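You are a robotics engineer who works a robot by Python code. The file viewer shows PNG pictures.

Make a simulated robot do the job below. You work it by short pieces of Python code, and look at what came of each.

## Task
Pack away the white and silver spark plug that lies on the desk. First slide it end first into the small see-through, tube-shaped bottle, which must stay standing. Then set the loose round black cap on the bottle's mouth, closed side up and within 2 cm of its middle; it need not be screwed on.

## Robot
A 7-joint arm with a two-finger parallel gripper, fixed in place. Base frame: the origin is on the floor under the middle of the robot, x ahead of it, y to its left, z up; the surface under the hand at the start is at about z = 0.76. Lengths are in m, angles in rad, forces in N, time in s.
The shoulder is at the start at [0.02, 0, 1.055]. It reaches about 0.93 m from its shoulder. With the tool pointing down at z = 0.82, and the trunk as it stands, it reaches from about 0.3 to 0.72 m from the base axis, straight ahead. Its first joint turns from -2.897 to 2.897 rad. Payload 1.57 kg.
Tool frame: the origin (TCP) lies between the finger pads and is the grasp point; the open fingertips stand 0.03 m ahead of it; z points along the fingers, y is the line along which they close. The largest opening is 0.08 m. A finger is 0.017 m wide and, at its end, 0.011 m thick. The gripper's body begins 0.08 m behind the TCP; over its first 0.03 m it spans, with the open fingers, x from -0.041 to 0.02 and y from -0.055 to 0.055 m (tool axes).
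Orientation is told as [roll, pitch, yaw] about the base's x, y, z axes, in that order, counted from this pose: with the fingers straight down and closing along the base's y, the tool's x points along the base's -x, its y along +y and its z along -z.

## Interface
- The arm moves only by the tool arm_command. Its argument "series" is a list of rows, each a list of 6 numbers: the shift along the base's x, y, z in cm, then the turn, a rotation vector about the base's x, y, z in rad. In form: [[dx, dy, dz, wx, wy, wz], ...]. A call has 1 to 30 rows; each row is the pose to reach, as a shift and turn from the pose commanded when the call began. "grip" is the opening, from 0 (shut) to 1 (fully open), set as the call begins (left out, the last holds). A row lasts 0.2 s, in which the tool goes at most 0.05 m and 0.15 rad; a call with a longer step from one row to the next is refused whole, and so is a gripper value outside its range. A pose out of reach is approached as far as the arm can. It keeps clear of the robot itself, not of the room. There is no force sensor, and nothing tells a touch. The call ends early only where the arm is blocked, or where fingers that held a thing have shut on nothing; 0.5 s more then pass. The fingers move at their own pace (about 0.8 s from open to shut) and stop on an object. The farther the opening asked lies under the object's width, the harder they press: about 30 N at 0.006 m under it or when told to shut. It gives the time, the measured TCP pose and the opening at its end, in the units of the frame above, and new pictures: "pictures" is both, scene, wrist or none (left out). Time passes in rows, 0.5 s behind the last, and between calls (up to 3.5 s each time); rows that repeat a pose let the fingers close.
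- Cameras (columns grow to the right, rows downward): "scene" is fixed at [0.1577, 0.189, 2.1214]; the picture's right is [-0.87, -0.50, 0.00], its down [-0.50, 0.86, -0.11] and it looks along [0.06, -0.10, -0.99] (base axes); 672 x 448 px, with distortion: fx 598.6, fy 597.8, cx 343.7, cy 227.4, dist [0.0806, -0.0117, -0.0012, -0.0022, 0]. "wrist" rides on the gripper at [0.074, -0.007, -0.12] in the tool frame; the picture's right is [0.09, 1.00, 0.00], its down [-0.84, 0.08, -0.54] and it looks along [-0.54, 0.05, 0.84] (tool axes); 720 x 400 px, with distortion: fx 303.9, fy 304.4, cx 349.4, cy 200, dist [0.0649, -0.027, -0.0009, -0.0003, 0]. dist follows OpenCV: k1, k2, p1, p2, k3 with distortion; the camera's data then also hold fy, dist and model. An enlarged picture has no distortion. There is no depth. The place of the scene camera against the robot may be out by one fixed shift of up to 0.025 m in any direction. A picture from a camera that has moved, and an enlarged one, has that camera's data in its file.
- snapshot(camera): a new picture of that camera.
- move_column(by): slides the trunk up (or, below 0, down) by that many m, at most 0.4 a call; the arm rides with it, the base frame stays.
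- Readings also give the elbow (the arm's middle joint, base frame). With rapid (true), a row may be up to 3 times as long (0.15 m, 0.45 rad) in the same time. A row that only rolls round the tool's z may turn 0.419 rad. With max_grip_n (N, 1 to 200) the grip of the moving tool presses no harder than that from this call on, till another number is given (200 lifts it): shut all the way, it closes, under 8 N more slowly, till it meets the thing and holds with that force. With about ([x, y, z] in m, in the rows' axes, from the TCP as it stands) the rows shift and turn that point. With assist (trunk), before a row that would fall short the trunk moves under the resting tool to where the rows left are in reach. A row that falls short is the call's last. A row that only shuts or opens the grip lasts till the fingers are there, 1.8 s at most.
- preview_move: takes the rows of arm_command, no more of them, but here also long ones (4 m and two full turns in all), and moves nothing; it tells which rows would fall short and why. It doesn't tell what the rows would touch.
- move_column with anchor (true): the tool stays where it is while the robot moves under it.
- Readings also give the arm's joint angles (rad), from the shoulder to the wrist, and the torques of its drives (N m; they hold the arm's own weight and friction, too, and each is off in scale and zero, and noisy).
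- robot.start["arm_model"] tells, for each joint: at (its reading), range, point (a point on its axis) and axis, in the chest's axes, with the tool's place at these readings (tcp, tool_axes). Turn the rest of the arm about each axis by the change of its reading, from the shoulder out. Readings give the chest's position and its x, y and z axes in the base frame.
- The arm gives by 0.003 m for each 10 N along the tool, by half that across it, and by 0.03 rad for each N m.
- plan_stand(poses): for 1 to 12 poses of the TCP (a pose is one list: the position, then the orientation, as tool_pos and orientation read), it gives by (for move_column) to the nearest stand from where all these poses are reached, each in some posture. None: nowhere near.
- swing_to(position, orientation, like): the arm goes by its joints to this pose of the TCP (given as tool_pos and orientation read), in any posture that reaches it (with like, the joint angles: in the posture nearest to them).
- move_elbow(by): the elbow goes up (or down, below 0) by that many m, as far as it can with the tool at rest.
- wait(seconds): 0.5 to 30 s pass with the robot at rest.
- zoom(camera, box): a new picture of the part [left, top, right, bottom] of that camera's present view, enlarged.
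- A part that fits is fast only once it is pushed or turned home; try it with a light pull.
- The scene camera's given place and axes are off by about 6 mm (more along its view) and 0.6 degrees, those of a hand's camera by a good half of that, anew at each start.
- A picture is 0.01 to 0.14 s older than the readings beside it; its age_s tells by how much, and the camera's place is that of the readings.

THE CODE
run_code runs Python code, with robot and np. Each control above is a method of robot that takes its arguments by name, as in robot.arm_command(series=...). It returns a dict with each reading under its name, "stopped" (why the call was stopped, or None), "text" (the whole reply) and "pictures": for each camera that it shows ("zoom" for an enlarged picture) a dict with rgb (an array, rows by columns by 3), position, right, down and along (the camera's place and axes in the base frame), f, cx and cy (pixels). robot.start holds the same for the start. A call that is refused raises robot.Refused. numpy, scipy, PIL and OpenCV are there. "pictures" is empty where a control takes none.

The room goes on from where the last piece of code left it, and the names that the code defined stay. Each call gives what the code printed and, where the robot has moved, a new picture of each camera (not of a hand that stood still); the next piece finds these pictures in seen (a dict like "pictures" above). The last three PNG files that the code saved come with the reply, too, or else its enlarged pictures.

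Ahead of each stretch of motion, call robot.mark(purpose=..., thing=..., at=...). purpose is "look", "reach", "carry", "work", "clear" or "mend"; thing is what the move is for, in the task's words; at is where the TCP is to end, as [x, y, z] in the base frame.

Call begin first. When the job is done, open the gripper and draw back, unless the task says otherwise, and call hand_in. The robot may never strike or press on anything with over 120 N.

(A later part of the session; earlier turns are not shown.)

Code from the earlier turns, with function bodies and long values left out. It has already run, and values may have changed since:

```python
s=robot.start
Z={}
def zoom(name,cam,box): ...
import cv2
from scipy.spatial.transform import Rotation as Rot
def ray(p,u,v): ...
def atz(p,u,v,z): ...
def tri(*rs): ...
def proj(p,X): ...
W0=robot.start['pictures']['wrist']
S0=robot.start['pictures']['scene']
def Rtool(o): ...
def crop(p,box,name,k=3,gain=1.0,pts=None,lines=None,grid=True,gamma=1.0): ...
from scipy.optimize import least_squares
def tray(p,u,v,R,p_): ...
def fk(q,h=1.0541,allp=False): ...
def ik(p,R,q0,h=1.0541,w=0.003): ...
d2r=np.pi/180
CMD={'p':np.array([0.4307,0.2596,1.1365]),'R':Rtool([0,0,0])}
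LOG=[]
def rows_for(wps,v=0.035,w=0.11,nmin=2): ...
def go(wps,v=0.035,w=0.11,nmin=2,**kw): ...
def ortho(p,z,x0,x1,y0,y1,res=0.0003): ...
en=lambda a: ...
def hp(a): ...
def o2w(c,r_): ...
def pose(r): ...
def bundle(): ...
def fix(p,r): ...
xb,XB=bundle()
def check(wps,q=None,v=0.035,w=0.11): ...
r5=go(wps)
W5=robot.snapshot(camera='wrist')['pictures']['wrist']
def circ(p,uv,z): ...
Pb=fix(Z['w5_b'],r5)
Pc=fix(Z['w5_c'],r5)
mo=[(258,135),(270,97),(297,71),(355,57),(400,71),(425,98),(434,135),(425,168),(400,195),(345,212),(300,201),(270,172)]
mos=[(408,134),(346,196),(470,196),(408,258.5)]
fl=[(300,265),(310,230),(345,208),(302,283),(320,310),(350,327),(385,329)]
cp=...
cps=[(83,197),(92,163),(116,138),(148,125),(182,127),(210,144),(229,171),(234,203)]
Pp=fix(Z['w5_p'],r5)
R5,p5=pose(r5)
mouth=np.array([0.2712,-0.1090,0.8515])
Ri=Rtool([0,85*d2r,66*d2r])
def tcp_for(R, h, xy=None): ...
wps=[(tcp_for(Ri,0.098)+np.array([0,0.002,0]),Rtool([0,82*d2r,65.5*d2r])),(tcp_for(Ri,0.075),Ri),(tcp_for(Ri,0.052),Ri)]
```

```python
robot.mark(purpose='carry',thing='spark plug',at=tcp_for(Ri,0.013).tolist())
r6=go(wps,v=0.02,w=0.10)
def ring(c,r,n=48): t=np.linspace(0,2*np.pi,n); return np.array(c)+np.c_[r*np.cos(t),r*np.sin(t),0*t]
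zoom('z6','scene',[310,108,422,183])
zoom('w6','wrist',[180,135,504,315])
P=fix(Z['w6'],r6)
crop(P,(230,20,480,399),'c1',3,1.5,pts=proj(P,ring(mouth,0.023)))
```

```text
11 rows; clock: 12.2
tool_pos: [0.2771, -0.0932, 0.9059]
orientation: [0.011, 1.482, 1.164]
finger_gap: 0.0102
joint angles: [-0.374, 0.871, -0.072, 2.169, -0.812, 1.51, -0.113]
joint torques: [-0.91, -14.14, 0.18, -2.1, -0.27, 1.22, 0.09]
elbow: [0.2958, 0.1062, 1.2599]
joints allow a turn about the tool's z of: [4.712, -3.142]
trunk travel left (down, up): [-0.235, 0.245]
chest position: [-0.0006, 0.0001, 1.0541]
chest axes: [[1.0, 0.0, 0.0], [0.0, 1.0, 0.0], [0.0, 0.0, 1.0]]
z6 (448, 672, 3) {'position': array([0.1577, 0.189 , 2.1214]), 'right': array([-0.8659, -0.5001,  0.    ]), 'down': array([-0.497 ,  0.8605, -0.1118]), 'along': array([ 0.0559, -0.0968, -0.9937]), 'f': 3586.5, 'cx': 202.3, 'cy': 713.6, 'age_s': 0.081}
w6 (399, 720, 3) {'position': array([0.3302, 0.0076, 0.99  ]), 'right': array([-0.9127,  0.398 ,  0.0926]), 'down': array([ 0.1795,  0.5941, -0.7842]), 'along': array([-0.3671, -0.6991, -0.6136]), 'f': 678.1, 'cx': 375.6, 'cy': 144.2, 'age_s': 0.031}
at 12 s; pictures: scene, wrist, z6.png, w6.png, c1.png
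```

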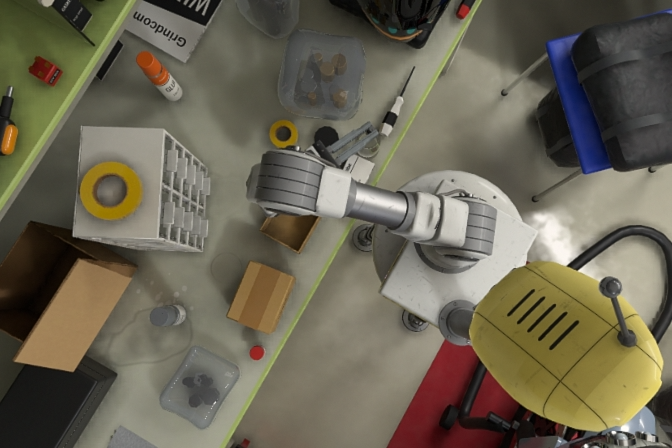

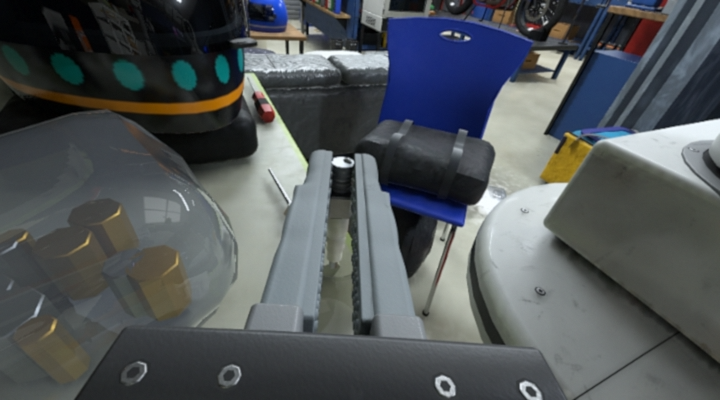

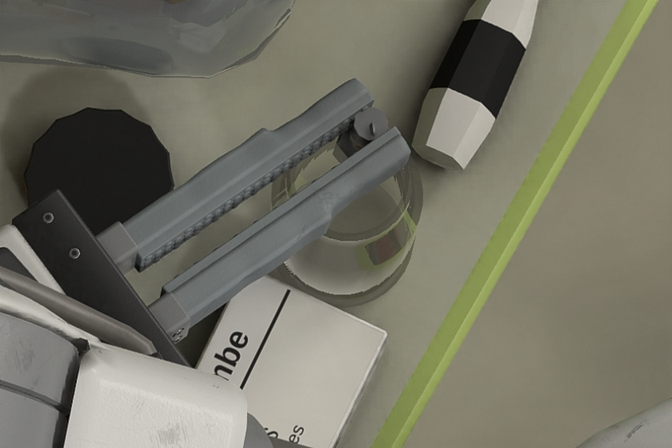

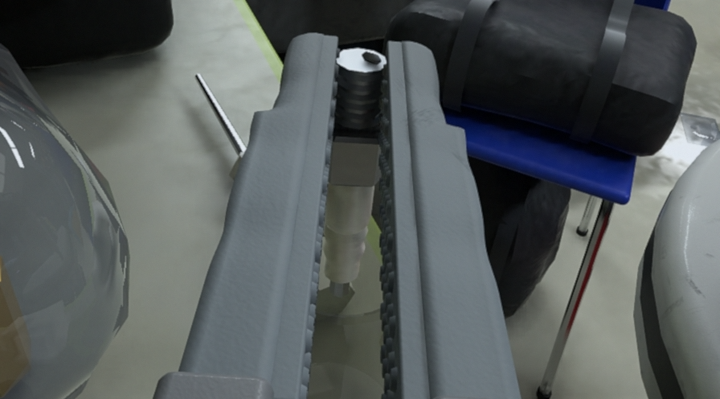

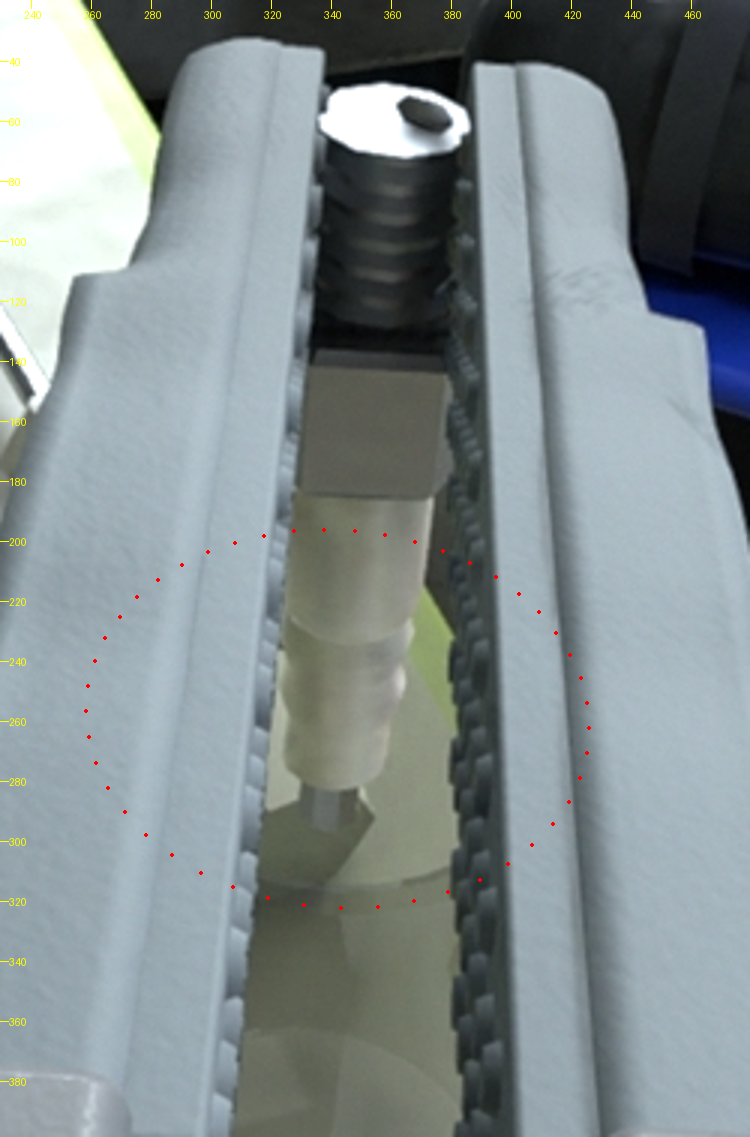

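```python
R6,p6=pose(r6); e_=p6+R6@np.array([0.0058,0.0003,0.021]); o6=e_-atz(Z['z6'],370,124,e_[2]); ms=atz(Z['z_bottle'],408,196,0.8515)+o6
print(e_,o6,ms)
assert np.linalg.norm(ms-mouth)<0.005
mouth[:2]=(mouth[:2]+ms[:2])/2
pf=tcp_for(Ri,0.0105)
robot.mark(purpose='carry',thing='spark plug',at=pf.tolist())
r7=go([(pf,Ri)],v=0.012)
zoom('z7','scene',[310,108,422,183])
zoom('w7','wrist',[180,125,504,305])
P=fix(Z['w7'],r7)
crop(P,(230,20,480,399),'c1',3,1.5,pts=proj(P,ring(mouth,0.023)))
```

```text
[ 0.2681 -0.1127  0.9098] [-0.0102  0.0234 -0.    ] [ 0.2709 -0.1068  0.8515]
6 rows; clock: 13.7
tool_pos: [0.2773, -0.0911, 0.864]
orientation: [0.014, 1.482, 1.164]
finger_gap: 0.0102
joint angles: [-0.377, 0.995, -0.065, 2.107, -0.801, 1.47, -0.068]
joint torques: [-0.97, -14.55, -0.27, -1.61, -0.32, 1.19, 0.15]
elbow: [0.3169, 0.1152, 1.224]
joints allow a turn about the tool's z of: [4.538, -3.316]
trunk travel left (down, up): [-0.235, 0.245]
chest position: [-0.0005, 0.0001, 1.0541]
chest axes: [[1.0, 0.0, -0.0001], [0.0, 1.0, 0.0], [0.0001, 0.0, 1.0]]
z7 (448, 672, 3) {'position': array([0.1577, 0.189 , 2.1214]), 'right': array([-0.8659, -0.5001,  0.    ]), 'down': array([-0.497 ,  0.8605, -0.1118]), 'along': array([ 0.0559, -0.0968, -0.9937]), 'f': 3586.5, 'cx': 202.3, 'cy': 713.6, 'age_s': 0.107}
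w7 (399, 720, 3) {'position': array([0.3318, 0.0119, 0.9491]), 'right': array([-0.9131,  0.3971,  0.0926]), 'down': array([ 0.1791,  0.5946, -0.7838]), 'along': array([-0.3663, -0.6991, -0.6141]), 'f': 677.7, 'cx': 375.6, 'cy': 166.1, 'age_s': 0.024}
at 14 s; pictures: scene, wrist, z7.png, w7.png, c1.png
```

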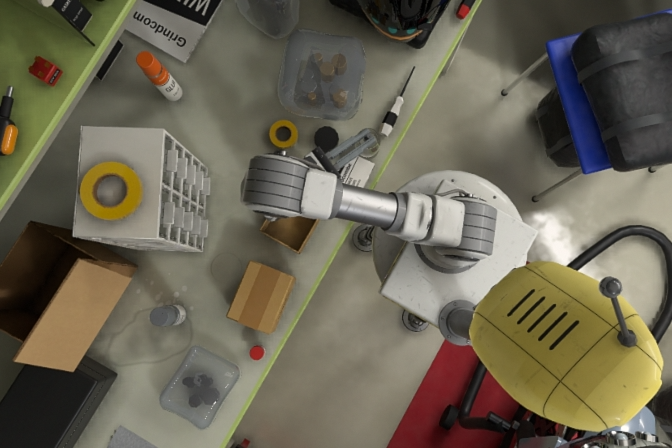

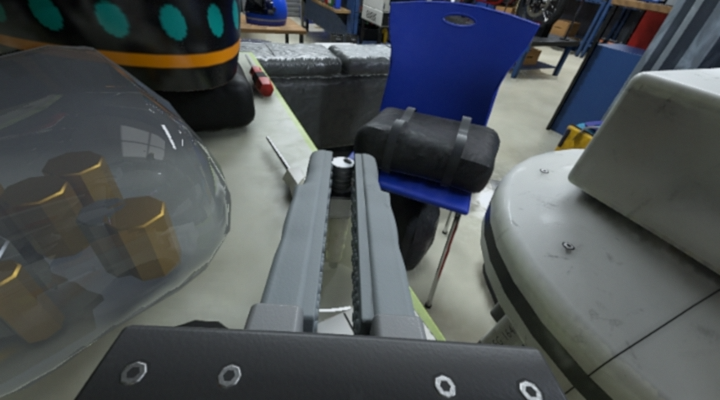

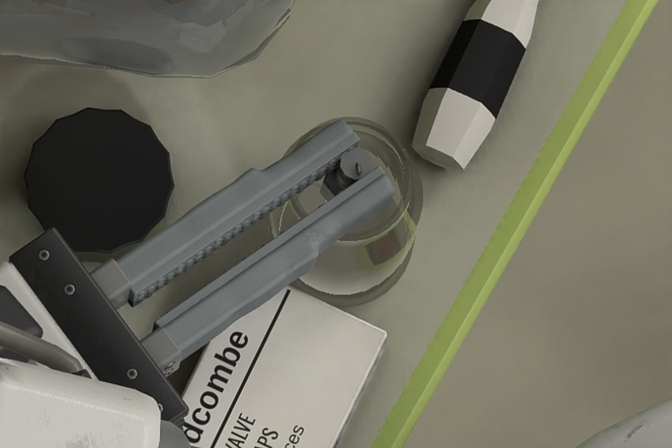

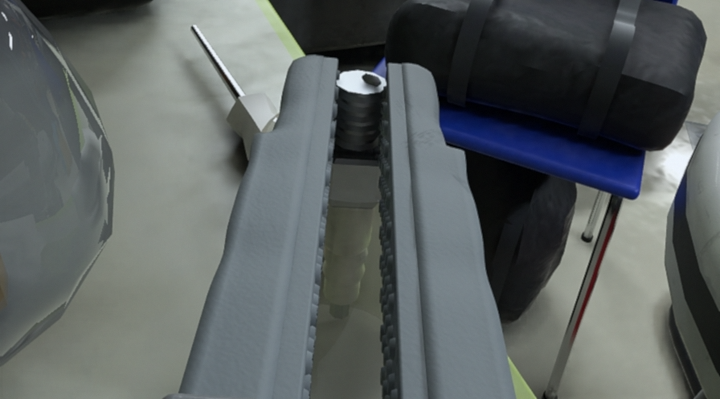

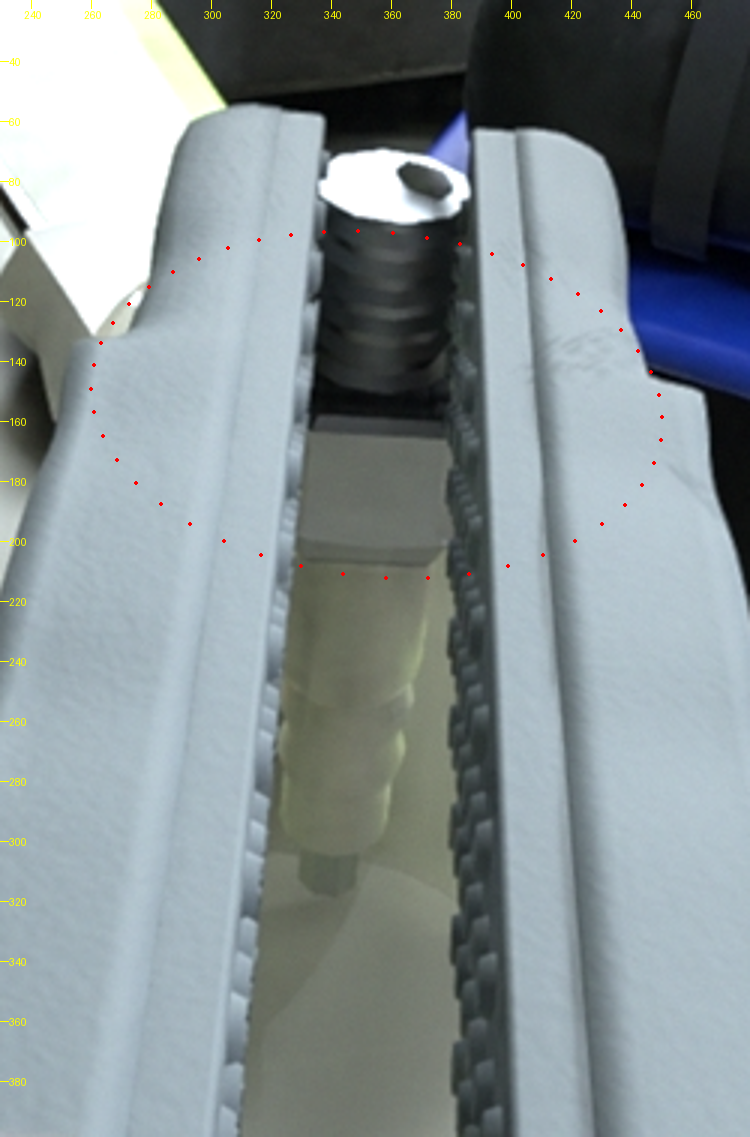

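```python
robot.mark(purpose='clear',thing='spark plug',at=pf.tolist())
r8=robot.arm_command(series=[[0]*6],grip=0.25); print(r8['text']); LOG.append(r8)
zoom('z8','scene',[310,108,422,183])
zoom('w8','wrist',[170,135,512,325])
```

```text
clock: 14.3
tool_pos: [0.2773, -0.0912, 0.8641]
orientation: [0.011, 1.478, 1.16]
finger_gap: 0.0203
joint angles: [-0.377, 0.995, -0.065, 2.107, -0.801, 1.47, -0.068]
joint torques: [-1.4, -14.22, -0.27, -1.76, -0.26, 1.14, 0.14]
elbow: [0.3169, 0.1152, 1.224]
joints allow a turn about the tool's z of: [4.538, -3.316]
trunk travel left (down, up): [-0.235, 0.245]
chest position: [-0.0006, 0.0001, 1.0541]
chest axes: [[1.0, 0.0, 0.0], [0.0, 1.0, 0.0], [0.0, 0.0, 1.0]]
z8 (448, 672, 3) {'position': array([0.1577, 0.189 , 2.1214]), 'right': array([-0.8659, -0.5001,  0.    ]), 'down': array([-0.497 ,  0.8605, -0.1118]), 'along': array([ 0.0559, -0.0968, -0.9937]), 'f': 3586.5, 'cx': 202.3, 'cy': 713.6, 'age_s': 0.107}
w8 (399, 720, 3) {'position': array([0.3317, 0.0117, 0.9494]), 'right': array([-0.9131,  0.3971,  0.0923]), 'down': array([ 0.1796,  0.595 , -0.7834]), 'along': array([-0.3661, -0.6988, -0.6146]), 'f': 642.9, 'cx': 376.7, 'cy': 136.8, 'age_s': 0.033}
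at 15 s; pictures: scene, wrist, z8.png, w8.png
```

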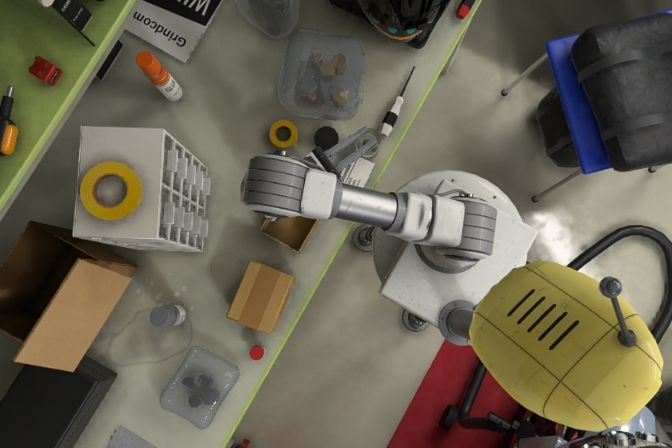

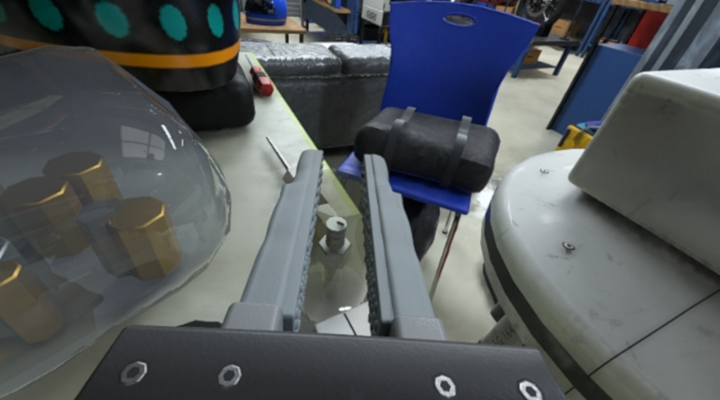

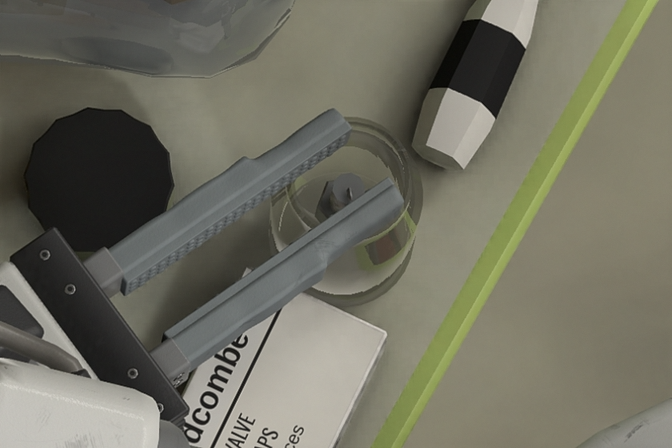

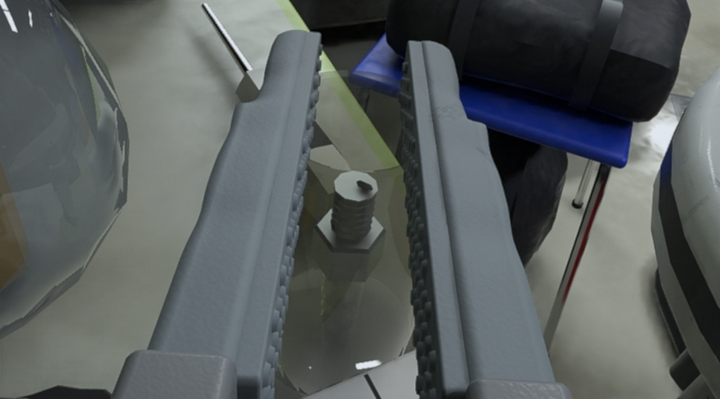

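```python
cap=np.array([0.3612,-0.0785,0.781])
for yaw in (-51.6,128.4):
  for pit in (0,):
    Rc=Rtool([0,pit*d2r,yaw*d2r])
    for p in ([0.361,-0.079,0.795],[0.361,-0.079,0.90],[0.271,-0.108,0.90],[0.271,-0.108,0.865]):
        q,e=ik(np.array(p),Rc,np.array([0.3,0.4,0,2.2,0,0.5,(-15-yaw)*d2r])); print(yaw,pit,p,q.round(2),round(e,4))
    print(robot.plan_stand(poses=[[0.361,-0.079,0.795,0,0,yaw*d2r],[0.271,-0.108,0.90,0,0,yaw*d2r],[0.271,-0.108,0.865,0,0,yaw*d2r]])['text'])
for yaw in (-51.6,128.4):
    Rc=Rtool([0,0,yaw*d2r]); rv=Rot.from_matrix(Rc@Ri.T).as_rotvec(); Rm=lambda f:Rot.from_rotvec(rv*f).as_matrix()@Ri
    print(yaw,np.linalg.norm(rv))
    wps=[(pf+np.array([0.003,0.004,0.03]),Rm(0.03)),([0.33,-0.08,0.925],Rm(0.55)),([0.361,-0.0785,0.89],Rm(0.97)),([0.361,-0.0785,0.80],Rc)]
    check(wps,v=0.03,w=0.12)
```

```text
-51.6 0 [0.361, -0.079, 0.795] [ 0.23  0.57  0.    2.29 -0.    0.28  0.67] 0.0
-51.6 0 [0.361, -0.079, 0.9] [ 0.25  0.29  0.02  2.27 -0.01  0.58  0.68] 0.0
-51.6 0 [0.271, -0.108, 0.9] [ 0.38  0.13 -0.03  2.51  0.01  0.5   0.49] 0.0
-51.6 0 [0.271, -0.108, 0.865] [ 0.4   0.24 -0.    2.53  0.    0.37  0.49] 0.0
by: 0.0
128.4 0 [0.361, -0.079, 0.795] [ 0.23  0.57  0.    2.29 -0.    0.28 -2.47] 0.0
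128.4 0 [0.361, -0.079, 0.9] [ 0.25  0.29  0.02  2.27 -0.01  0.58 -2.46] 0.0
128.4 0 [0.271, -0.108, 0.9] [ 0.38  0.13 -0.03  2.51  0.01  0.5  -2.66] 0.0
128.4 0 [0.271, -0.108, 0.865] [ 0.4   0.24 -0.    2.53  0.    0.37 -2.65] 0.0
by: 0.0
-51.6 2.3578261557981426
[ 0.28  -0.088  0.875] [-0.38  0.96 -0.07  2.11 -0.79  1.49 -0.08] 0.0 wrist [0.374 0.115 0.896] 0.146 body 0.191
[ 0.282 -0.086  0.894] [-0.37  0.9  -0.07  2.12 -0.77  1.51 -0.09] 0.0 wrist [0.383 0.114 0.92 ] 0.139 body 0.186
[ 0.286 -0.084  0.901] [-0.35  0.86 -0.08  2.1  -0.73  1.51 -0.07] 0.0 wrist [0.396 0.109 0.935] 0.129 body 0.181
[ 0.29  -0.084  0.906] [-0.34  0.83 -0.09  2.07 -0.69  1.51 -0.05] 0.0 wrist [0.41  0.101 0.951] 0.12 body 0.177
[ 0.295 -0.083  0.911] [-0.32  0.8  -0.11  2.05 -0.64  1.51 -0.03] 0.0 wrist [0.424 0.092 0.967] 0.111 body 0.175
[ 0.299 -0.082  0.915] [-0.29  0.77 -0.12  2.02 -0.6   1.5  -0.  ] 0.0 wrist [0.437 0.082 0.984] 0.105 body 0.176
[ 0.304 -0.082  0.918] [-0.27  0.74 -0.13  2.   -0.55  1.49  0.03] 0.0 wrist [0.448 0.069 1.002] 0.1 body 0.175
[ 0.309 -0.081  0.92 ] [-0.25  0.7  -0.15  1.98 -0.49  1.47  0.07] 0.0 wrist [0.457 0.056 1.019] 0.098 body 0.172
[ 0.314 -0.081  0.922] [-0.23  0.67 -0.16  1.96 -0.44  1.44  0.11] 0.0 wrist [0.464 0.042 1.037] 0.1 body 0.163
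[ 0.319 -0.081  0.924] [-0.2   0.64 -0.18  1.95 -0.39  1.41  0.15] 0.0 wrist [0.468 0.028 1.053] 0.106 body 0.155
[ 0.324 -0.08   0.925] [-0.18  0.61 -0.19  1.95 -0.34  1.37  0.19] 0.0 wrist [0.468 0.014 1.069] 0.115 body 0.151
[ 0.328 -0.08   0.925] [-0.16  0.57 -0.2   1.96 -0.3   1.33  0.23] 0.0 wrist [0.467 0.001 1.083] 0.127 body 0.149
[ 0.332 -0.08   0.925] [-0.15  0.54 -0.21  1.97 -0.25  1.28  0.27] 0.0 wrist [ 0.463 -0.012  1.095] 0.139 body 0.15
[ 0.337 -0.08   0.924] [-0.13  0.5  -0.23  1.99 -0.2   1.21  0.32] 0.0 wrist [ 0.456 -0.025  1.107] 0.154 body 0.153
[ 0.342 -0.079  0.922] [-0.11  0.47 -0.24  2.01 -0.15  1.14  0.36] 0.0 wrist [ 0.446 -0.038  1.117] 0.17 body 0.159
[ 0.347 -0.079  0.919] [-0.09  0.43 -0.25  2.05 -0.1   1.05  0.41] 0.0 wrist [ 0.433 -0.05   1.125] 0.187 body 0.167
[ 0.351 -0.079  0.915] [-0.08  0.4  -0.26  2.09 -0.05  0.95  0.45] 0.0 wrist [ 0.419 -0.06   1.129] 0.204 body 0.176
[ 0.355 -0.079  0.91 ] [-0.06  0.37 -0.27  2.14  0.    0.85  0.49] 0.0 wrist [ 0.404 -0.067  1.129] 0.219 body 0.185
[ 0.358 -0.079  0.904] [-0.05  0.35 -0.27  2.18  0.05  0.76  0.51] 0.0 wrist [ 0.391 -0.072  1.127] 0.231 body 0.19
[ 0.36  -0.079  0.897] [-0.03  0.34 -0.27  2.22  0.09  0.68  0.52] 0.0 wrist [ 0.379 -0.075  1.121] 0.241 body 0.194
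[ 0.361 -0.078  0.889] [-0.02  0.34 -0.27  2.25  0.12  0.61  0.52] 0.0 wrist [ 0.372 -0.077  1.114] 0.247 body 0.196
[ 0.361 -0.078  0.87 ] [ 0.    0.38 -0.25  2.27  0.16  0.53  0.5 ] 0.0 wrist [ 0.367 -0.078  1.095] 0.252 body 0.198
[ 0.361 -0.078  0.837] [ 0.05  0.46 -0.2   2.29  0.21  0.41  0.47] 0.0 wrist [ 0.363 -0.078  1.062] 0.255 body 0.2
[ 0.361 -0.078  0.81 ] [ 0.09  0.54 -0.15  2.29  0.25  0.33  0.44] 0.0 wrist [ 0.361 -0.078  1.035] 0.256 body 0.2
[ 0.361 -0.078  0.8  ] [ 0.1   0.56 -0.14  2.29  0.25  0.3   0.44] 0.0 wrist [ 0.361 -0.078  1.025] 0.256 body 0.2
every row is in reach
128.4 1.7768356964460332
[ 0.28  -0.088  0.875] [-0.38  0.96 -0.06  2.12 -0.81  1.48 -0.09] 0.0 wrist [0.37  0.117 0.897] 0.149 body 0.192
[ 0.282 -0.086  0.894] [-0.38  0.88 -0.05  2.16 -0.82  1.48 -0.13] 0.0 wrist [0.368 0.121 0.924] 0.149 body 0.189
[ 0.287 -0.084  0.902] [-0.37  0.81 -0.03  2.19 -0.84  1.45 -0.18] 0.0 wrist [0.364 0.123 0.945] 0.151 body 0.185
[ 0.292 -0.083  0.909] [-0.35  0.74 -0.01  2.22 -0.87  1.41 -0.25] 0.0 wrist [0.36  0.123 0.969] 0.155 body 0.182
[ 0.299 -0.082  0.914] [-0.33  0.66  0.02  2.26 -0.9   1.35 -0.33] 0.0 wrist [0.356 0.12  0.995] 0.16 body 0.179
[ 0.306 -0.082  0.919] [-0.29  0.57  0.04  2.29 -0.93  1.28 -0.42] 0.0 wrist [0.351 0.114 1.021] 0.167 body 0.177
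[ 0.313 -0.081  0.922] [-0.25  0.49  0.06  2.32 -0.94  1.19 -0.54] 0.0 wrist [0.347 0.104 1.045] 0.175 body 0.176
[ 0.32  -0.081  0.924] [-0.2   0.42  0.08  2.34 -0.95  1.1  -0.66] 0.0 wrist [0.344 0.09  1.068] 0.184 body 0.176
[ 0.326 -0.08   0.925] [-0.14  0.35  0.09  2.35 -0.93  1.   -0.8 ] 0.0 wrist [0.342 0.075 1.087] 0.193 body 0.177
[ 0.332 -0.08   0.925] [-0.09  0.3   0.1   2.36 -0.9   0.91 -0.94] 0.0 wrist [0.341 0.058 1.103] 0.201 body 0.178
[ 0.338 -0.08   0.923] [-0.01  0.26  0.11  2.36 -0.83  0.81 -1.13] 0.0 wrist [0.342 0.037 1.116] 0.21 body 0.181
[ 0.344 -0.079  0.92 ] [ 0.08  0.23  0.13  2.36 -0.72  0.71 -1.37] 0.0 wrist [0.344 0.011 1.126] 0.219 body 0.184
[ 0.351 -0.079  0.915] [ 0.2   0.23  0.17  2.34 -0.57  0.63 -1.64] 0.0 wrist [ 0.348 -0.015  1.13 ] 0.228 body 0.188
[ 0.356 -0.079  0.908] [ 0.32  0.25  0.23  2.32 -0.42  0.59 -1.89] 0.0 wrist [ 0.353 -0.039  1.129] 0.237 body 0.191
[ 0.36  -0.079  0.899] [ 0.42  0.28  0.28  2.3  -0.31  0.57 -2.08] 0.0 wrist [ 0.358 -0.058  1.123] 0.245 body 0.195
[ 0.361 -0.078  0.89 ] [ 0.48  0.32  0.31  2.29 -0.27  0.55 -2.17] 0.0 wrist [ 0.36  -0.068  1.114] 0.25 body 0.197
[ 0.361 -0.078  0.87 ] [ 0.48  0.37  0.31  2.29 -0.28  0.5  -2.18] 0.0 wrist [ 0.36  -0.073  1.095] 0.253 body 0.199
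[ 0.361 -0.078  0.838] [ 0.46  0.46  0.27  2.3  -0.32  0.41 -2.16] 0.0 wrist [ 0.361 -0.077  1.063] 0.256 body 0.2
[ 0.361 -0.078  0.81 ] [ 0.42  0.54  0.22  2.3  -0.35  0.34 -2.14] 0.0 wrist [ 0.361 -0.078  1.035] 0.256 body 0.201
[ 0.361 -0.078  0.8  ] [ 0.41  0.57  0.2   2.29 -0.36  0.31 -2.13] 0.0 wrist [ 0.361 -0.078  1.025] 0.256 body 0.201
every row is in reach
at 15 s; pictures: scene, wrist
```

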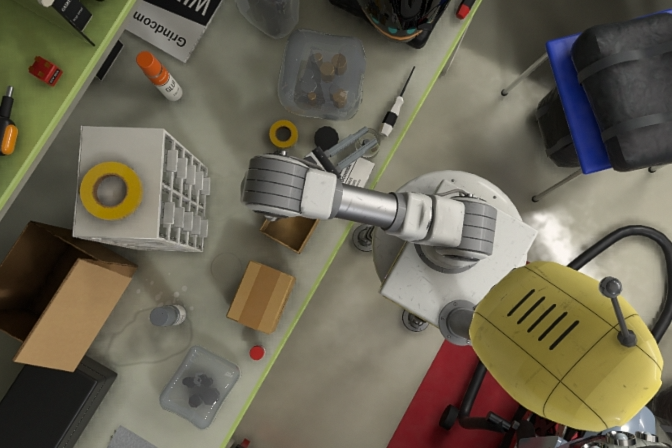

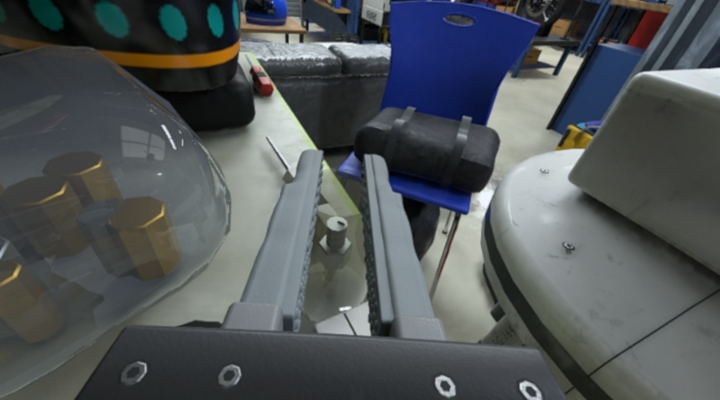

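```python
W8=robot.snapshot(camera='wrist')['pictures']['wrist']
Sx=dict(S0); Sx['position']=np.array(S0['position'])+np.array([-0.009,0.021,0])
sil=[(Sx,[(293,29),(355,37),(366,58),(361,105),(353,118),(338,121),(295,114),(280,102),(279,88),(285,45)]),
(fix(W5,r5),[(-200,-50),(25,-2),(80,0),(135,28),(200,82),(222,110),(231,135),(222,162),(178,210),(150,237),(115,255),(70,261),(40,253),(0,228),(-200,100)]),
(fix(W8,r8),[(-400,50),(0,52),(50,44),(78,46),(130,72),(175,115),(215,162),(230,205),(229,240),(200,275),(160,308),(110,340),(0,400),(-400,500)])]
G=np.stack(np.meshgrid(np.arange(0.28,0.56,0.004),np.arange(-0.34,-0.04,0.004),np.arange(0.764,0.95,0.004),indexing='ij'),-1).reshape(-1,3)
ok=np.ones(len(G),bool)
for p,poly in sil:
    m=np.zeros((1400,1600),np.uint8); cv2.fillPoly(m,[np.array(poly)+500],1)
    uv=np.round(proj(p,G)).astype(int)+500
    c=(G-p['position'])@np.array([p['right'],p['down'],p['along']]).T
    out=(np.abs(c[:,0]/c[:,2])>1.1)|(np.abs(c[:,1]/c[:,2])>0.63)
    ok&=out|(m[np.clip(uv[:,1],0,1399),np.clip(uv[:,0],0,1599)]>0)
H=G[ok]; u=np.array([np.cos(-51.6*d2r),np.sin(-51.6*d2r),0]); w_=np.array([-u[1],u[0],0])
for z in np.arange(0.764,0.94,0.012):
    k=(abs(H[:,2]-z)<0.002)&(abs((H-cap)@w_)<0.057)
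    if k.any(): print(round(z,3),((H[k]-cap)@u).min().round(3),(((H[k]-cap)@w_)[((H[k]-cap)@u).argmin()]).round(3))
```

```text
code25:11: RuntimeWarning: invalid value encountered in cast
  uv=np.round(proj(p,G)).astype(int)+500
0.764 0.052 -0.033
0.776 0.044 -0.031
0.788 0.036 -0.04
0.8 0.03 -0.035
0.812 0.027 -0.033
0.824 0.024 -0.031
0.836 0.019 -0.042
0.848 0.016 -0.034
0.86 0.012 -0.032
0.872 0.009 -0.029
0.884 0.006 -0.027
0.896 0.001 -0.033
0.908 -0.0 -0.022
0.92 -0.001 -0.016
0.932 0.002 0.007
at 15 s; pictures: none, as the robot has not moved
```

```python
W6=dict(W8); 
for k in ('position','right','down','along'): W6[k]=Z['w6'][k]
Sa=dict(Z['z_a']); Sa['position']=Sx['position']
outl=[(Sx,[(293,29),(325,32),(355,37),(366,58),(285,45)]),(Sa,[(161,30),(166,60),(195,93),(260,108),(340,121),(380,115),(405,80),(415,30)]),
(fix(W5,r5),[(0,15),(80,0),(135,28),(200,82),(222,110),(231,135),(222,162),(178,210),(150,237),(115,255),(70,261),(40,253),(0,228)]),
(fix(W8,r8),[(0,52),(50,44),(78,46),(130,72),(175,115),(215,162),(230,205),(229,240),(200,275),(160,308),(0,396)]),
(fix(W6,r6),[(0,133),(70,113),(105,110),(150,133),(190,170),(228,222),(238,260),(228,295),(200,325)]),
(fix(W0,s),[(62,0),(80,40),(86,65),(75,88),(40,100),(5,108)])]
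RS=[ray(p,*uv) for p,L in outl for uv in L]; O=np.array([r[0] for r in RS]); D=np.array([r[1] for r in RS])
def Fse(X,x):
    c=x[:3];a,b,h,th,e1,e2=x[3:]; Y=X-c
    U=Y[...,0]*np.cos(th)+Y[...,1]*np.sin(th); V=-Y[...,0]*np.sin(th)+Y[...,1]*np.cos(th)
    return ((abs(U/a)**e1+abs(V/b)**e1)**(e2/e1)+abs(Y[...,2]/h)**e2)**(1/e2)
def f(x):
    t=((x[:3]-O)*D).sum(1)[:,None]+np.linspace(-.15,.15,400)[None]
    return np.r_[(Fse(O[:,None]+D[:,None]*t[...,None],x).min(1)-1)*0.08,0.3*(x[2]-x[5]-0.763)]
r=least_squares(f,[0.42,-0.19,0.81,0.09,0.09,0.05,0.4,4,2.2],x_scale=[.01]*6+[.1,1,1]); print(r.x,np.std(r.fun)); xs=r.x
H=G[Fse(G,xs)<1]
for z in np.arange(0.764,0.94,0.012):
    k=(abs(H[:,2]-z)<0.002)&(abs((H-cap)@w_)<0.057)
    if k.any(): print(round(z,3),((H[k]-cap)@u).min().round(3),(((H[k]-cap)@w_)[((H[k]-cap)@u).argmin()]).round(3))
from scipy.spatial import cKDTree
kd=cKDTree(H)
def boxpts(x,y,z): return np.stack(np.meshgrid(np.linspace(*x,5),np.linspace(*y,7),np.linspace(*z,12)),-1).reshape(-1,3)
parts={'f+':boxpts((-.009,.009),(.037,.052),(-.08,.028)),'f-':boxpts((-.009,.009),(-.037,-.052),(-.08,.028)),'body':boxpts((-.041,.02),(-.055,.055),(-.08,-.12)),'cam':boxpts((.05,.105),(-.027,.013),(-.105,-.15))}
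for yaw,pit in [(-51.6,0),(-51.6,-8),(-77.3,0),(128.4,0),(128.4,10),(102.7,0),(102.7,10)]:
    R=Rtool([0,pit*d2r,yaw*d2r]); p=np.r_[cap[:2],0.773]-R[:,2]*0.021
    print(yaw,pit,{k:(kd.query(p+v@R.T)[0].min().round(3),(np.linalg.norm((p+v@R.T)[:,:2]-mouth[:2],axis=1).min()-0.028).round(3)) for k,v in parts.items()})
print('tape',circ(fix(W5,r5),[(125,300),(165,259),(204,283),(190,318),(135,275)],0.782))
```

```text
[ 0.4315 -0.1887  0.8247  0.0916  0.0916  0.067   0.3684  4.7716  3.0595] 0.0019849492662079543
0.764 0.064 -0.037
0.776 0.042 -0.045
0.788 0.034 -0.044
0.8 0.029 -0.055
0.812 0.028 -0.044
0.824 0.028 -0.044
0.836 0.028 -0.044
0.848 0.029 -0.05
0.86 0.033 -0.038
0.872 0.042 -0.04
0.884 0.061 -0.035
-51.6 0 {'f+': (np.float64(0.039), np.float64(0.1)), 'f-': (np.float64(0.019), np.float64(0.016)), 'body': (np.float64(0.004), np.float64(0.008)), 'cam': (np.float64(0.092), np.float64(0.036))}
-51.6 -8 {'f+': (np.float64(0.044), np.float64(0.098)), 'f-': (np.float64(0.024), np.float64(0.01)), 'body': (np.float64(0.016), np.float64(0.006)), 'cam': (np.float64(0.105), np.float64(0.043))}
-77.3 0 {'f+': (np.float64(0.021), np.float64(0.103)), 'f-': (np.float64(0.037), np.float64(0.014)), 'body': (np.float64(0.003), np.float64(0.011)), 'cam': (np.float64(0.097), np.float64(0.061))}
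128.4 0 {'f+': (np.float64(0.019), np.float64(0.016)), 'f-': (np.float64(0.039), np.float64(0.1)), 'body': (np.float64(0.018), np.float64(0.007)), 'cam': (np.float64(0.011), np.float64(0.084))}
128.4 10 {'f+': (np.float64(0.025), np.float64(0.009)), 'f-': (np.float64(0.045), np.float64(0.098)), 'body': (np.float64(0.035), np.float64(0.006)), 'cam': (np.float64(0.027), np.float64(0.064))}
102.7 0 {'f+': (np.float64(0.037), np.float64(0.014)), 'f-': (np.float64(0.021), np.float64(0.103)), 'body': (np.float64(0.019), np.float64(0.012)), 'cam': (np.float64(0.011), np.float64(0.063))}
102.7 10 {'f+': (np.float64(0.042), np.float64(0.014)), 'f-': (np.float64(0.026), np.float64(0.103)), 'body': (np.float64(0.036), np.float64(0.012)), 'cam': (np.float64(0.026), np.float64(0.054))}
tape [ 0.4495 -0.0373  0.0335  0.0008]
at 15 s; pictures: none, as the robot has not moved
```

```python
bot=np.vstack([ring([mouth[0],mouth[1],z],0.028 if z<0.838 else 0.023) for z in np.linspace(0.763,0.8515,30)]); kb=cKDTree(bot)
tp=np.vstack([ring([0.4495,-0.0373,z],0.0335) for z in np.linspace(0.763,0.783,6)]); kt=cKDTree(tp)
def clear(wps,v,w):
    for x in rows_for(wps,v,w):
        p=CMD['p']+x[:3]/100; R=Rot.from_rotvec(x[3:]).as_matrix()@CMD['R']; Q=p+np.vstack(list(parts.values()))@R.T
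        print(p.round(3),'bag %.3f bottle %.3f tape %.3f'%tuple(k.query(Q)[0].min() for k in (kd,kb,kt)))
Rc=Rtool([0,10*d2r,102.7*d2r]); pc=np.r_[cap[:2],0.7745]-Rc[:,2]*0.021
rv=Rot.from_matrix(Rc@Ri.T).as_rotvec(); Rm=lambda f:Rot.from_rotvec(rv*f).as_matrix()@Ri
wps=[(pf+np.array([0.004,0.006,0.022]),Rm(0.02)),([0.325,-0.07,0.905],Rm(0.5)),(pc+[0,0.004,0.09],Rm(0.96)),(pc+[0,0.001,0.04],Rc)]
clear(wps,0.03,0.12); check(wps,v=0.03,w=0.12)
```

```text
[ 0.281 -0.087  0.875] bag 0.021 bottle 0.018 tape 0.076
[ 0.285 -0.082  0.888] bag 0.026 bottle 0.027 tape 0.088
[ 0.291 -0.079  0.894] bag 0.025 bottle 0.030 tape 0.096
[ 0.298 -0.076  0.899] bag 0.026 bottle 0.033 tape 0.106
[ 0.306 -0.073  0.902] bag 0.026 bottle 0.034 tape 0.118
[ 0.313 -0.071  0.904] bag 0.028 bottle 0.034 tape 0.121
[ 0.321 -0.07   0.905] bag 0.028 bottle 0.033 tape 0.113
[ 0.328 -0.07   0.905] bag 0.027 bottle 0.033 tape 0.106
[ 0.336 -0.07   0.904] bag 0.026 bottle 0.031 tape 0.099
[ 0.344 -0.07   0.902] bag 0.025 bottle 0.028 tape 0.092
[ 0.351 -0.07   0.898] bag 0.025 bottle 0.027 tape 0.086
[ 0.357 -0.071  0.893] bag 0.024 bottle 0.025 tape 0.080
[ 0.36  -0.071  0.887] bag 0.024 bottle 0.023 tape 0.075
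[ 0.36  -0.072  0.871] bag 0.022 bottle 0.017 tape 0.059
[ 0.36  -0.073  0.845] bag 0.021 bottle 0.015 tape 0.035
[ 0.36  -0.074  0.835] bag 0.021 bottle 0.015 tape 0.026
[ 0.281 -0.087  0.875] [-0.38  0.96 -0.06  2.12 -0.8   1.48 -0.08] 0.0 wrist [0.371 0.118 0.896] 0.147 body 0.19
[ 0.285 -0.082  0.888] [-0.38  0.9  -0.05  2.14 -0.8   1.49 -0.12] 0.0 wrist [0.372 0.123 0.916] 0.144 body 0.184
[ 0.291 -0.079  0.894] [-0.37  0.84 -0.03  2.16 -0.82  1.46 -0.16] 0.0 wrist [0.372 0.126 0.938] 0.142 body 0.177
[ 0.298 -0.076  0.899] [-0.35  0.76 -0.    2.19 -0.85  1.4  -0.22] 0.0 wrist [0.37  0.127 0.965] 0.144 body 0.171
[ 0.306 -0.073  0.902] [-0.32  0.67  0.02  2.22 -0.87  1.32 -0.29] 0.0 wrist [0.367 0.123 0.993] 0.148 body 0.166
[ 0.313 -0.071  0.904] [-0.28  0.59  0.05  2.25 -0.89  1.23 -0.37] 0.0 wrist [0.363 0.115 1.02 ] 0.156 body 0.162
[ 0.321 -0.07   0.905] [-0.23  0.51  0.07  2.28 -0.89  1.13 -0.46] 0.0 wrist [0.359 0.102 1.044] 0.165 body 0.16
[ 0.328 -0.07   0.905] [-0.18  0.45  0.08  2.3  -0.89  1.03 -0.55] 0.0 wrist [0.357 0.087 1.063] 0.173 body 0.16
[ 0.336 -0.07   0.904] [-0.11  0.39  0.1   2.32 -0.87  0.92 -0.67] 0.0 wrist [0.355 0.068 1.08 ] 0.184 body 0.16
[ 0.344 -0.07   0.902] [-0.03  0.34  0.11  2.33 -0.83  0.81 -0.82] 0.0 wrist [0.355 0.045 1.095] 0.195 body 0.161
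[ 0.351 -0.07   0.898] [ 0.06  0.31  0.13  2.33 -0.76  0.7  -0.99] 0.0 wrist [0.355 0.021 1.104] 0.206 body 0.163
[ 0.357 -0.071  0.893] [ 0.16  0.31  0.17  2.33 -0.67  0.61 -1.16] 0.0 wrist [ 0.355 -0.001  1.107] 0.215 body 0.166
[ 0.36  -0.071  0.887] [ 0.24  0.31  0.2   2.33 -0.6   0.55 -1.29] 0.0 wrist [ 0.354 -0.018  1.106] 0.224 body 0.17
[ 0.36  -0.072  0.871] [ 0.27  0.35  0.21  2.34 -0.6   0.48 -1.32] 0.0 wrist [ 0.353 -0.028  1.091] 0.231 body 0.174
[ 0.36  -0.073  0.845] [ 0.25  0.42  0.16  2.35 -0.65  0.4  -1.29] 0.0 wrist [ 0.352 -0.034  1.066] 0.235 body 0.176
[ 0.36  -0.074  0.835] [ 0.23  0.45  0.14  2.35 -0.67  0.37 -1.27] 0.0 wrist [ 0.352 -0.036  1.057] 0.236 body 0.177
every row is in reach
at 15 s; pictures: scene, wrist
```

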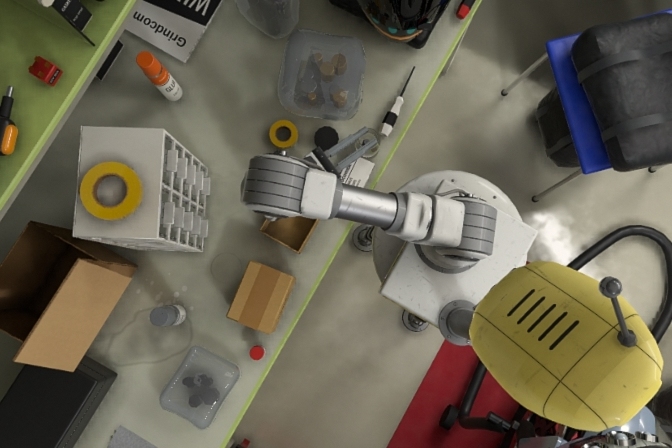

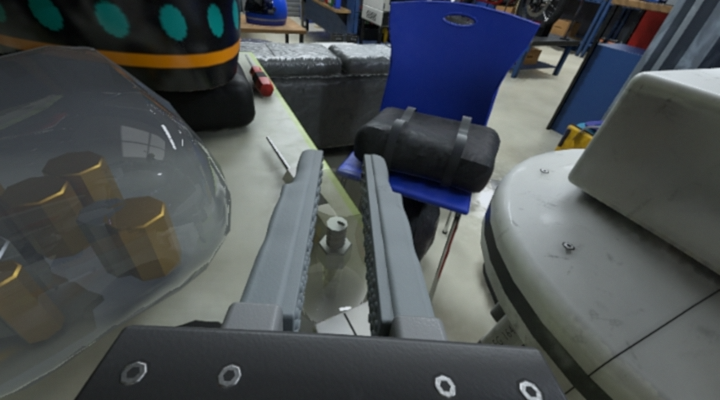

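```python
robot.mark(purpose='clear',thing='spark plug',at=wps[0][0].tolist())
go(wps[:1],v=0.03,w=0.12)
robot.mark(purpose='reach',thing='black cap',at=pc.tolist())
r9=go([([0.325,-0.066,0.908],Rm(0.5))]+wps[2:],v=0.03,w=0.12,grip=0.92)
W9=robot.snapshot(camera='wrist')['pictures']['wrist']
zoom('w9_c','wrist',[190,60,514,240])
c=proj(fix(W9,r9),mouth-[0,0,0.03])[0]; print(c)
l=int(min(720-288,c[0]-144)); zoom('w9_b','wrist',[l,int(c[1]-80),l+288,int(c[1]+80)])
```

```text
3 rows; clock: 16.0
tool_pos: [0.2827, -0.0832, 0.8858]
orientation: [0.044, 1.46, 1.208]
finger_gap: 0.0203
joint angles: [-0.384, 0.92, -0.058, 2.133, -0.805, 1.489, -0.101]
joint torques: [-1.02, -14.28, -0.1, -1.68, -0.35, 1.21, 0.11]
elbow: [0.3053, 0.1112, 1.2478]
joints allow a turn about the tool's z of: [4.712, -3.142]
trunk travel left (down, up): [-0.235, 0.245]
chest position: [-0.0006, 0.0001, 1.0541]
chest axes: [[1.0, 0.0, 0.0], [0.0, 1.0, 0.0], [0.0, 0.0, 1.0]]
15 rows; clock: 19.4
tool_pos: [0.36, -0.0744, 0.8352]
orientation: [0.001, 0.174, 1.792]
finger_gap: 0.0734
joint angles: [0.232, 0.449, 0.136, 2.353, -0.675, 0.363, -1.265]
joint torques: [-1.33, -11.27, 0.85, -4.14, -0.33, 0.1, 0.18]
elbow: [0.2033, -0.0386, 1.3648]
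joints allow a turn about the tool's z of: [6.109, -2.094]
trunk travel left (down, up): [-0.235, 0.245]
chest position: [-0.0007, 0.0001, 1.0541]
chest axes: [[1.0, 0.0, 0.0001], [0.0, 1.0, 0.0], [-0.0001, 0.0, 1.0]]
w9_c (399, 720, 3) {'position': array([ 0.3778, -0.1231,  0.9668]), 'right': array([-0.9512, -0.3082,  0.0176]), 'down': array([-0.2777,  0.8791,  0.3873]), 'along': array([-0.1349,  0.3635, -0.9218]), 'f': 681.2, 'cx': 354.0, 'cy': 309.0, 'age_s': 0.047}
[534.2609 175.8544]
w9_b (399, 720, 3) {'position': array([ 0.3778, -0.1231,  0.9668]), 'right': array([-0.9512, -0.3082,  0.0176]), 'down': array([-0.2777,  0.8791,  0.3873]), 'along': array([-0.1349,  0.3635, -0.9218]), 'f': 763.5, 'cx': -88.5, 'cy': 260.8, 'age_s': 0.047}
at 19 s; pictures: scene, wrist, w9_c.png, w9_b.png
```

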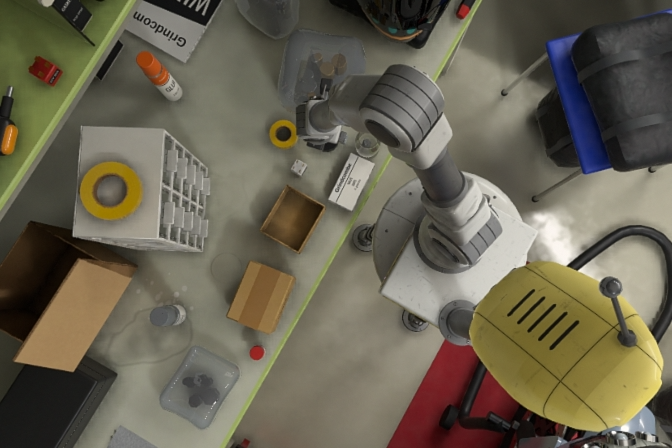

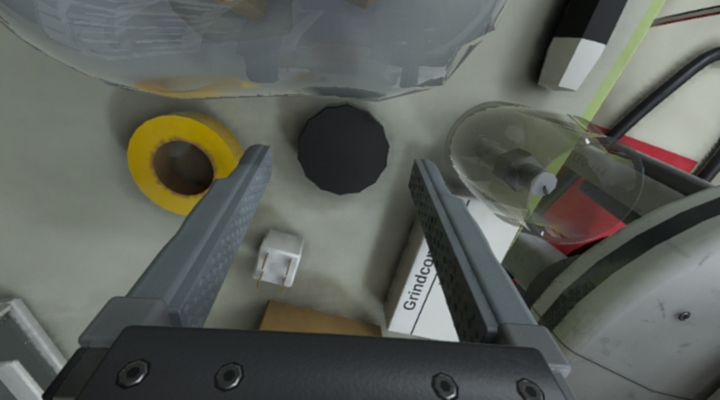

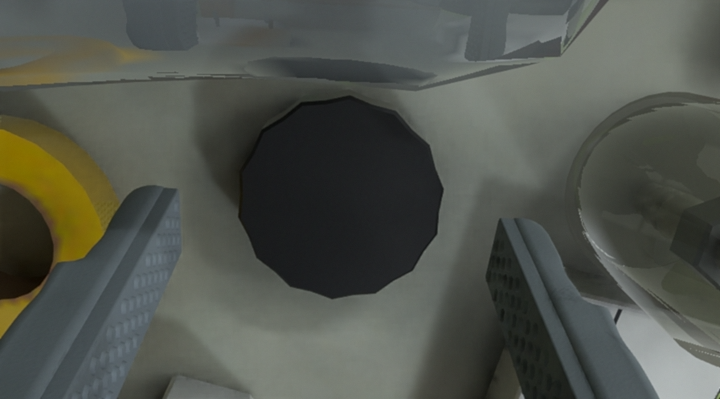

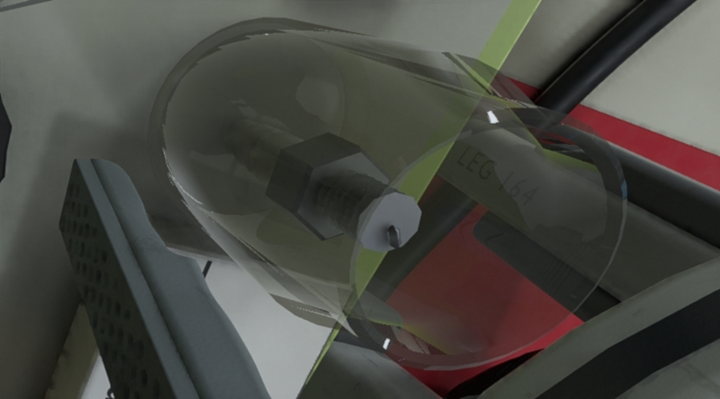

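```python
P9c=fix(Z['w9_c'],r9); P9b=fix(Z['w9_b'],r9)
cp9=[(350,98),(396,112),(430,146),(443,190),(437,234),(412,271),(376,293),(333,298),(291,287),(257,258),(240,217),(242,172),(263,131),(302,104)]
for z in (0.777,0.779,0.781,0.783,0.785): print('cap',z,circ(P9c,cp9,z),circ(Pc,cp,z))
mo9=[(628,200),(612,150),(570,115),(530,108),(440,140),(365,225),(350,290),(375,350),(440,371),(520,351),(600,283)]
for z in (0.849,0.851,0.853,0.855): print('mouth',z,circ(P9b,mo9,z),circ(Pb,mo,z))
crop(P9b,(130,0,660,399),'c1',2,1.6,pts=np.vstack([proj(P9b,ring(mouth,0.023)),proj(P9b,ring([mouth[0],mouth[1],0.764],0.026))]))
print('valve corner',atz(fix(W9,r9),388,331,0.785),atz(Pb,350,357,0.785))
```

```text
cap 0.777 [ 0.3605 -0.0799  0.0289  0.0002] [ 0.3616 -0.0799  0.0292  0.0001]
cap 0.779 [ 0.3606 -0.0804  0.0286  0.0002] [ 0.3613 -0.0792  0.029   0.0001]
cap 0.781 [ 0.3608 -0.0809  0.0282  0.0002] [ 0.361  -0.0785  0.0288  0.0001]
cap 0.783 [ 0.3609 -0.0814  0.0279  0.0002] [ 0.3607 -0.0778  0.0286  0.0001]
cap 0.785 [ 0.3611 -0.0818  0.0276  0.0002] [ 0.3604 -0.0771  0.0284  0.0001]
mouth 0.849 [ 0.2674 -0.1099  0.0227  0.0006] [ 0.2705 -0.1106  0.0232  0.0002]
mouth 0.851 [ 0.2693 -0.1102  0.0223  0.0006] [ 0.2709 -0.1095  0.023   0.0001]
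mouth 0.853 [ 0.2711 -0.1105  0.0219  0.0005] [ 0.2713 -0.1083  0.0228  0.0001]
mouth 0.855 [ 0.273  -0.1107  0.0216  0.0005] [ 0.2716 -0.1072  0.0226  0.0001]
valve corner [0.2855 0.0421 0.785 ] [ 0.2947 -0.0766  0.785 ]
at 19 s; pictures: c1.png
```

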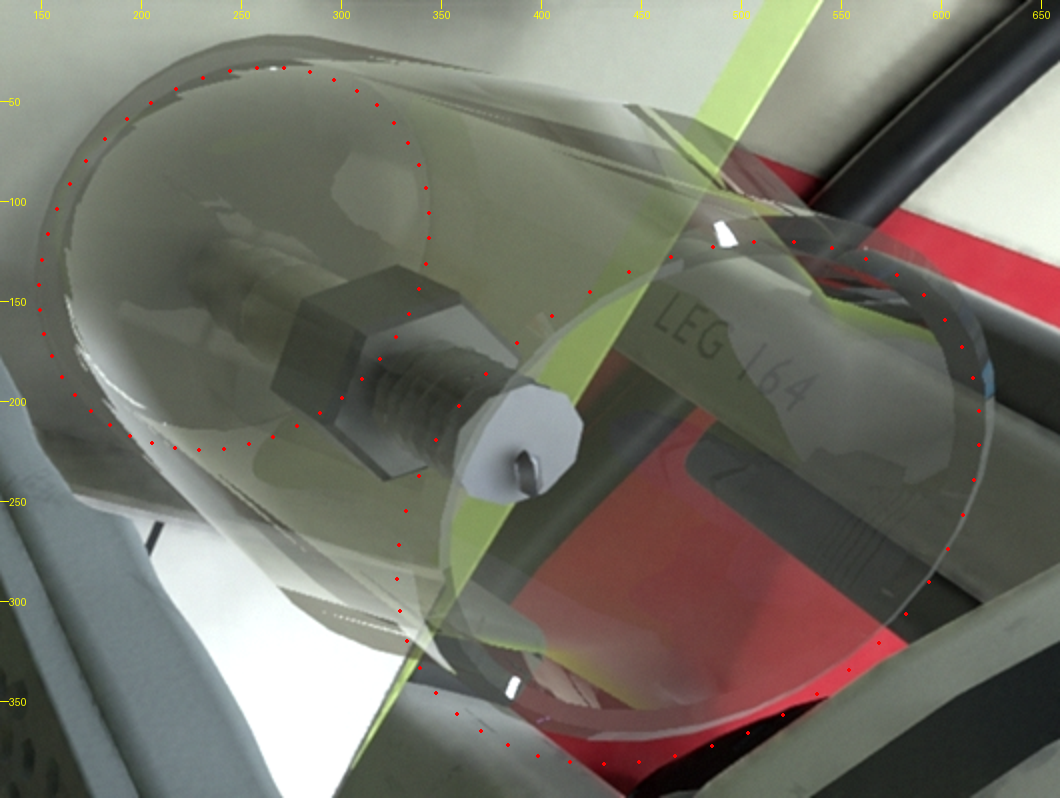

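```python
cap=np.array([0.3608,-0.0800,0.779]); mouth=np.array([0.2708,-0.1092,0.852])
pc=np.r_[cap[:2],0.7728]-Rc[:,2]*0.021
robot.mark(purpose='reach',thing='black cap',at=pc.tolist())
r10=go([(pc,Rc)],v=0.02)
r11=robot.arm_command(series=[[0]*6],grip=0.0,max_grip_n=15); print(r11['text']); LOG.append(r11)
zoom('w11_c','wrist',[190,85,514,265])
```

```text
5 rows; clock: 20.8
tool_pos: [0.3618, -0.0774, 0.7922]
orientation: [0.001, 0.174, 1.794]
finger_gap: 0.0734
joint angles: [0.113, 0.578, -0.003, 2.34, -0.791, 0.232, -1.136]
joint torques: [-1.3, -12.39, 0.41, -3.11, -0.25, 0.16, 0.14]
elbow: [0.2441, -0.0241, 1.3369]
joints allow a turn about the tool's z of: [6.109, -2.269]
trunk travel left (down, up): [-0.235, 0.245]
chest position: [-0.0006, 0.0001, 1.0541]
chest axes: [[1.0, 0.0, 0.0], [0.0, 1.0, 0.0], [0.0, 0.0, 1.0]]
clock: 21.9
tool_pos: [0.3615, -0.0774, 0.7924]
orientation: [0.001, 0.174, 1.794]
finger_gap: 0.0559
joint angles: [0.112, 0.578, -0.003, 2.342, -0.791, 0.232, -1.136]
joint torques: [-1.3, -12.24, 1.02, -3.63, -0.21, 0.19, 0.15]
elbow: [0.2441, -0.0241, 1.3369]
joints allow a turn about the tool's z of: [6.109, -2.269]
trunk travel left (down, up): [-0.235, 0.245]
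chest position: [-0.0006, 0.0001, 1.0541]
chest axes: [[1.0, 0.0, 0.0], [0.0, 1.0, 0.0], [0.0, 0.0, 1.0]]
w11_c (399, 720, 3) {'position': array([ 0.377 , -0.1234,  0.9233]), 'right': array([-0.951 , -0.3087,  0.0179]), 'down': array([-0.278 ,  0.8789,  0.3877]), 'along': array([-0.1354,  0.3637, -0.9216]), 'f': 678.7, 'cx': 354.2, 'cy': 253.8, 'age_s': 0.051}
at 22 s; pictures: scene, wrist, w11_c.png
```

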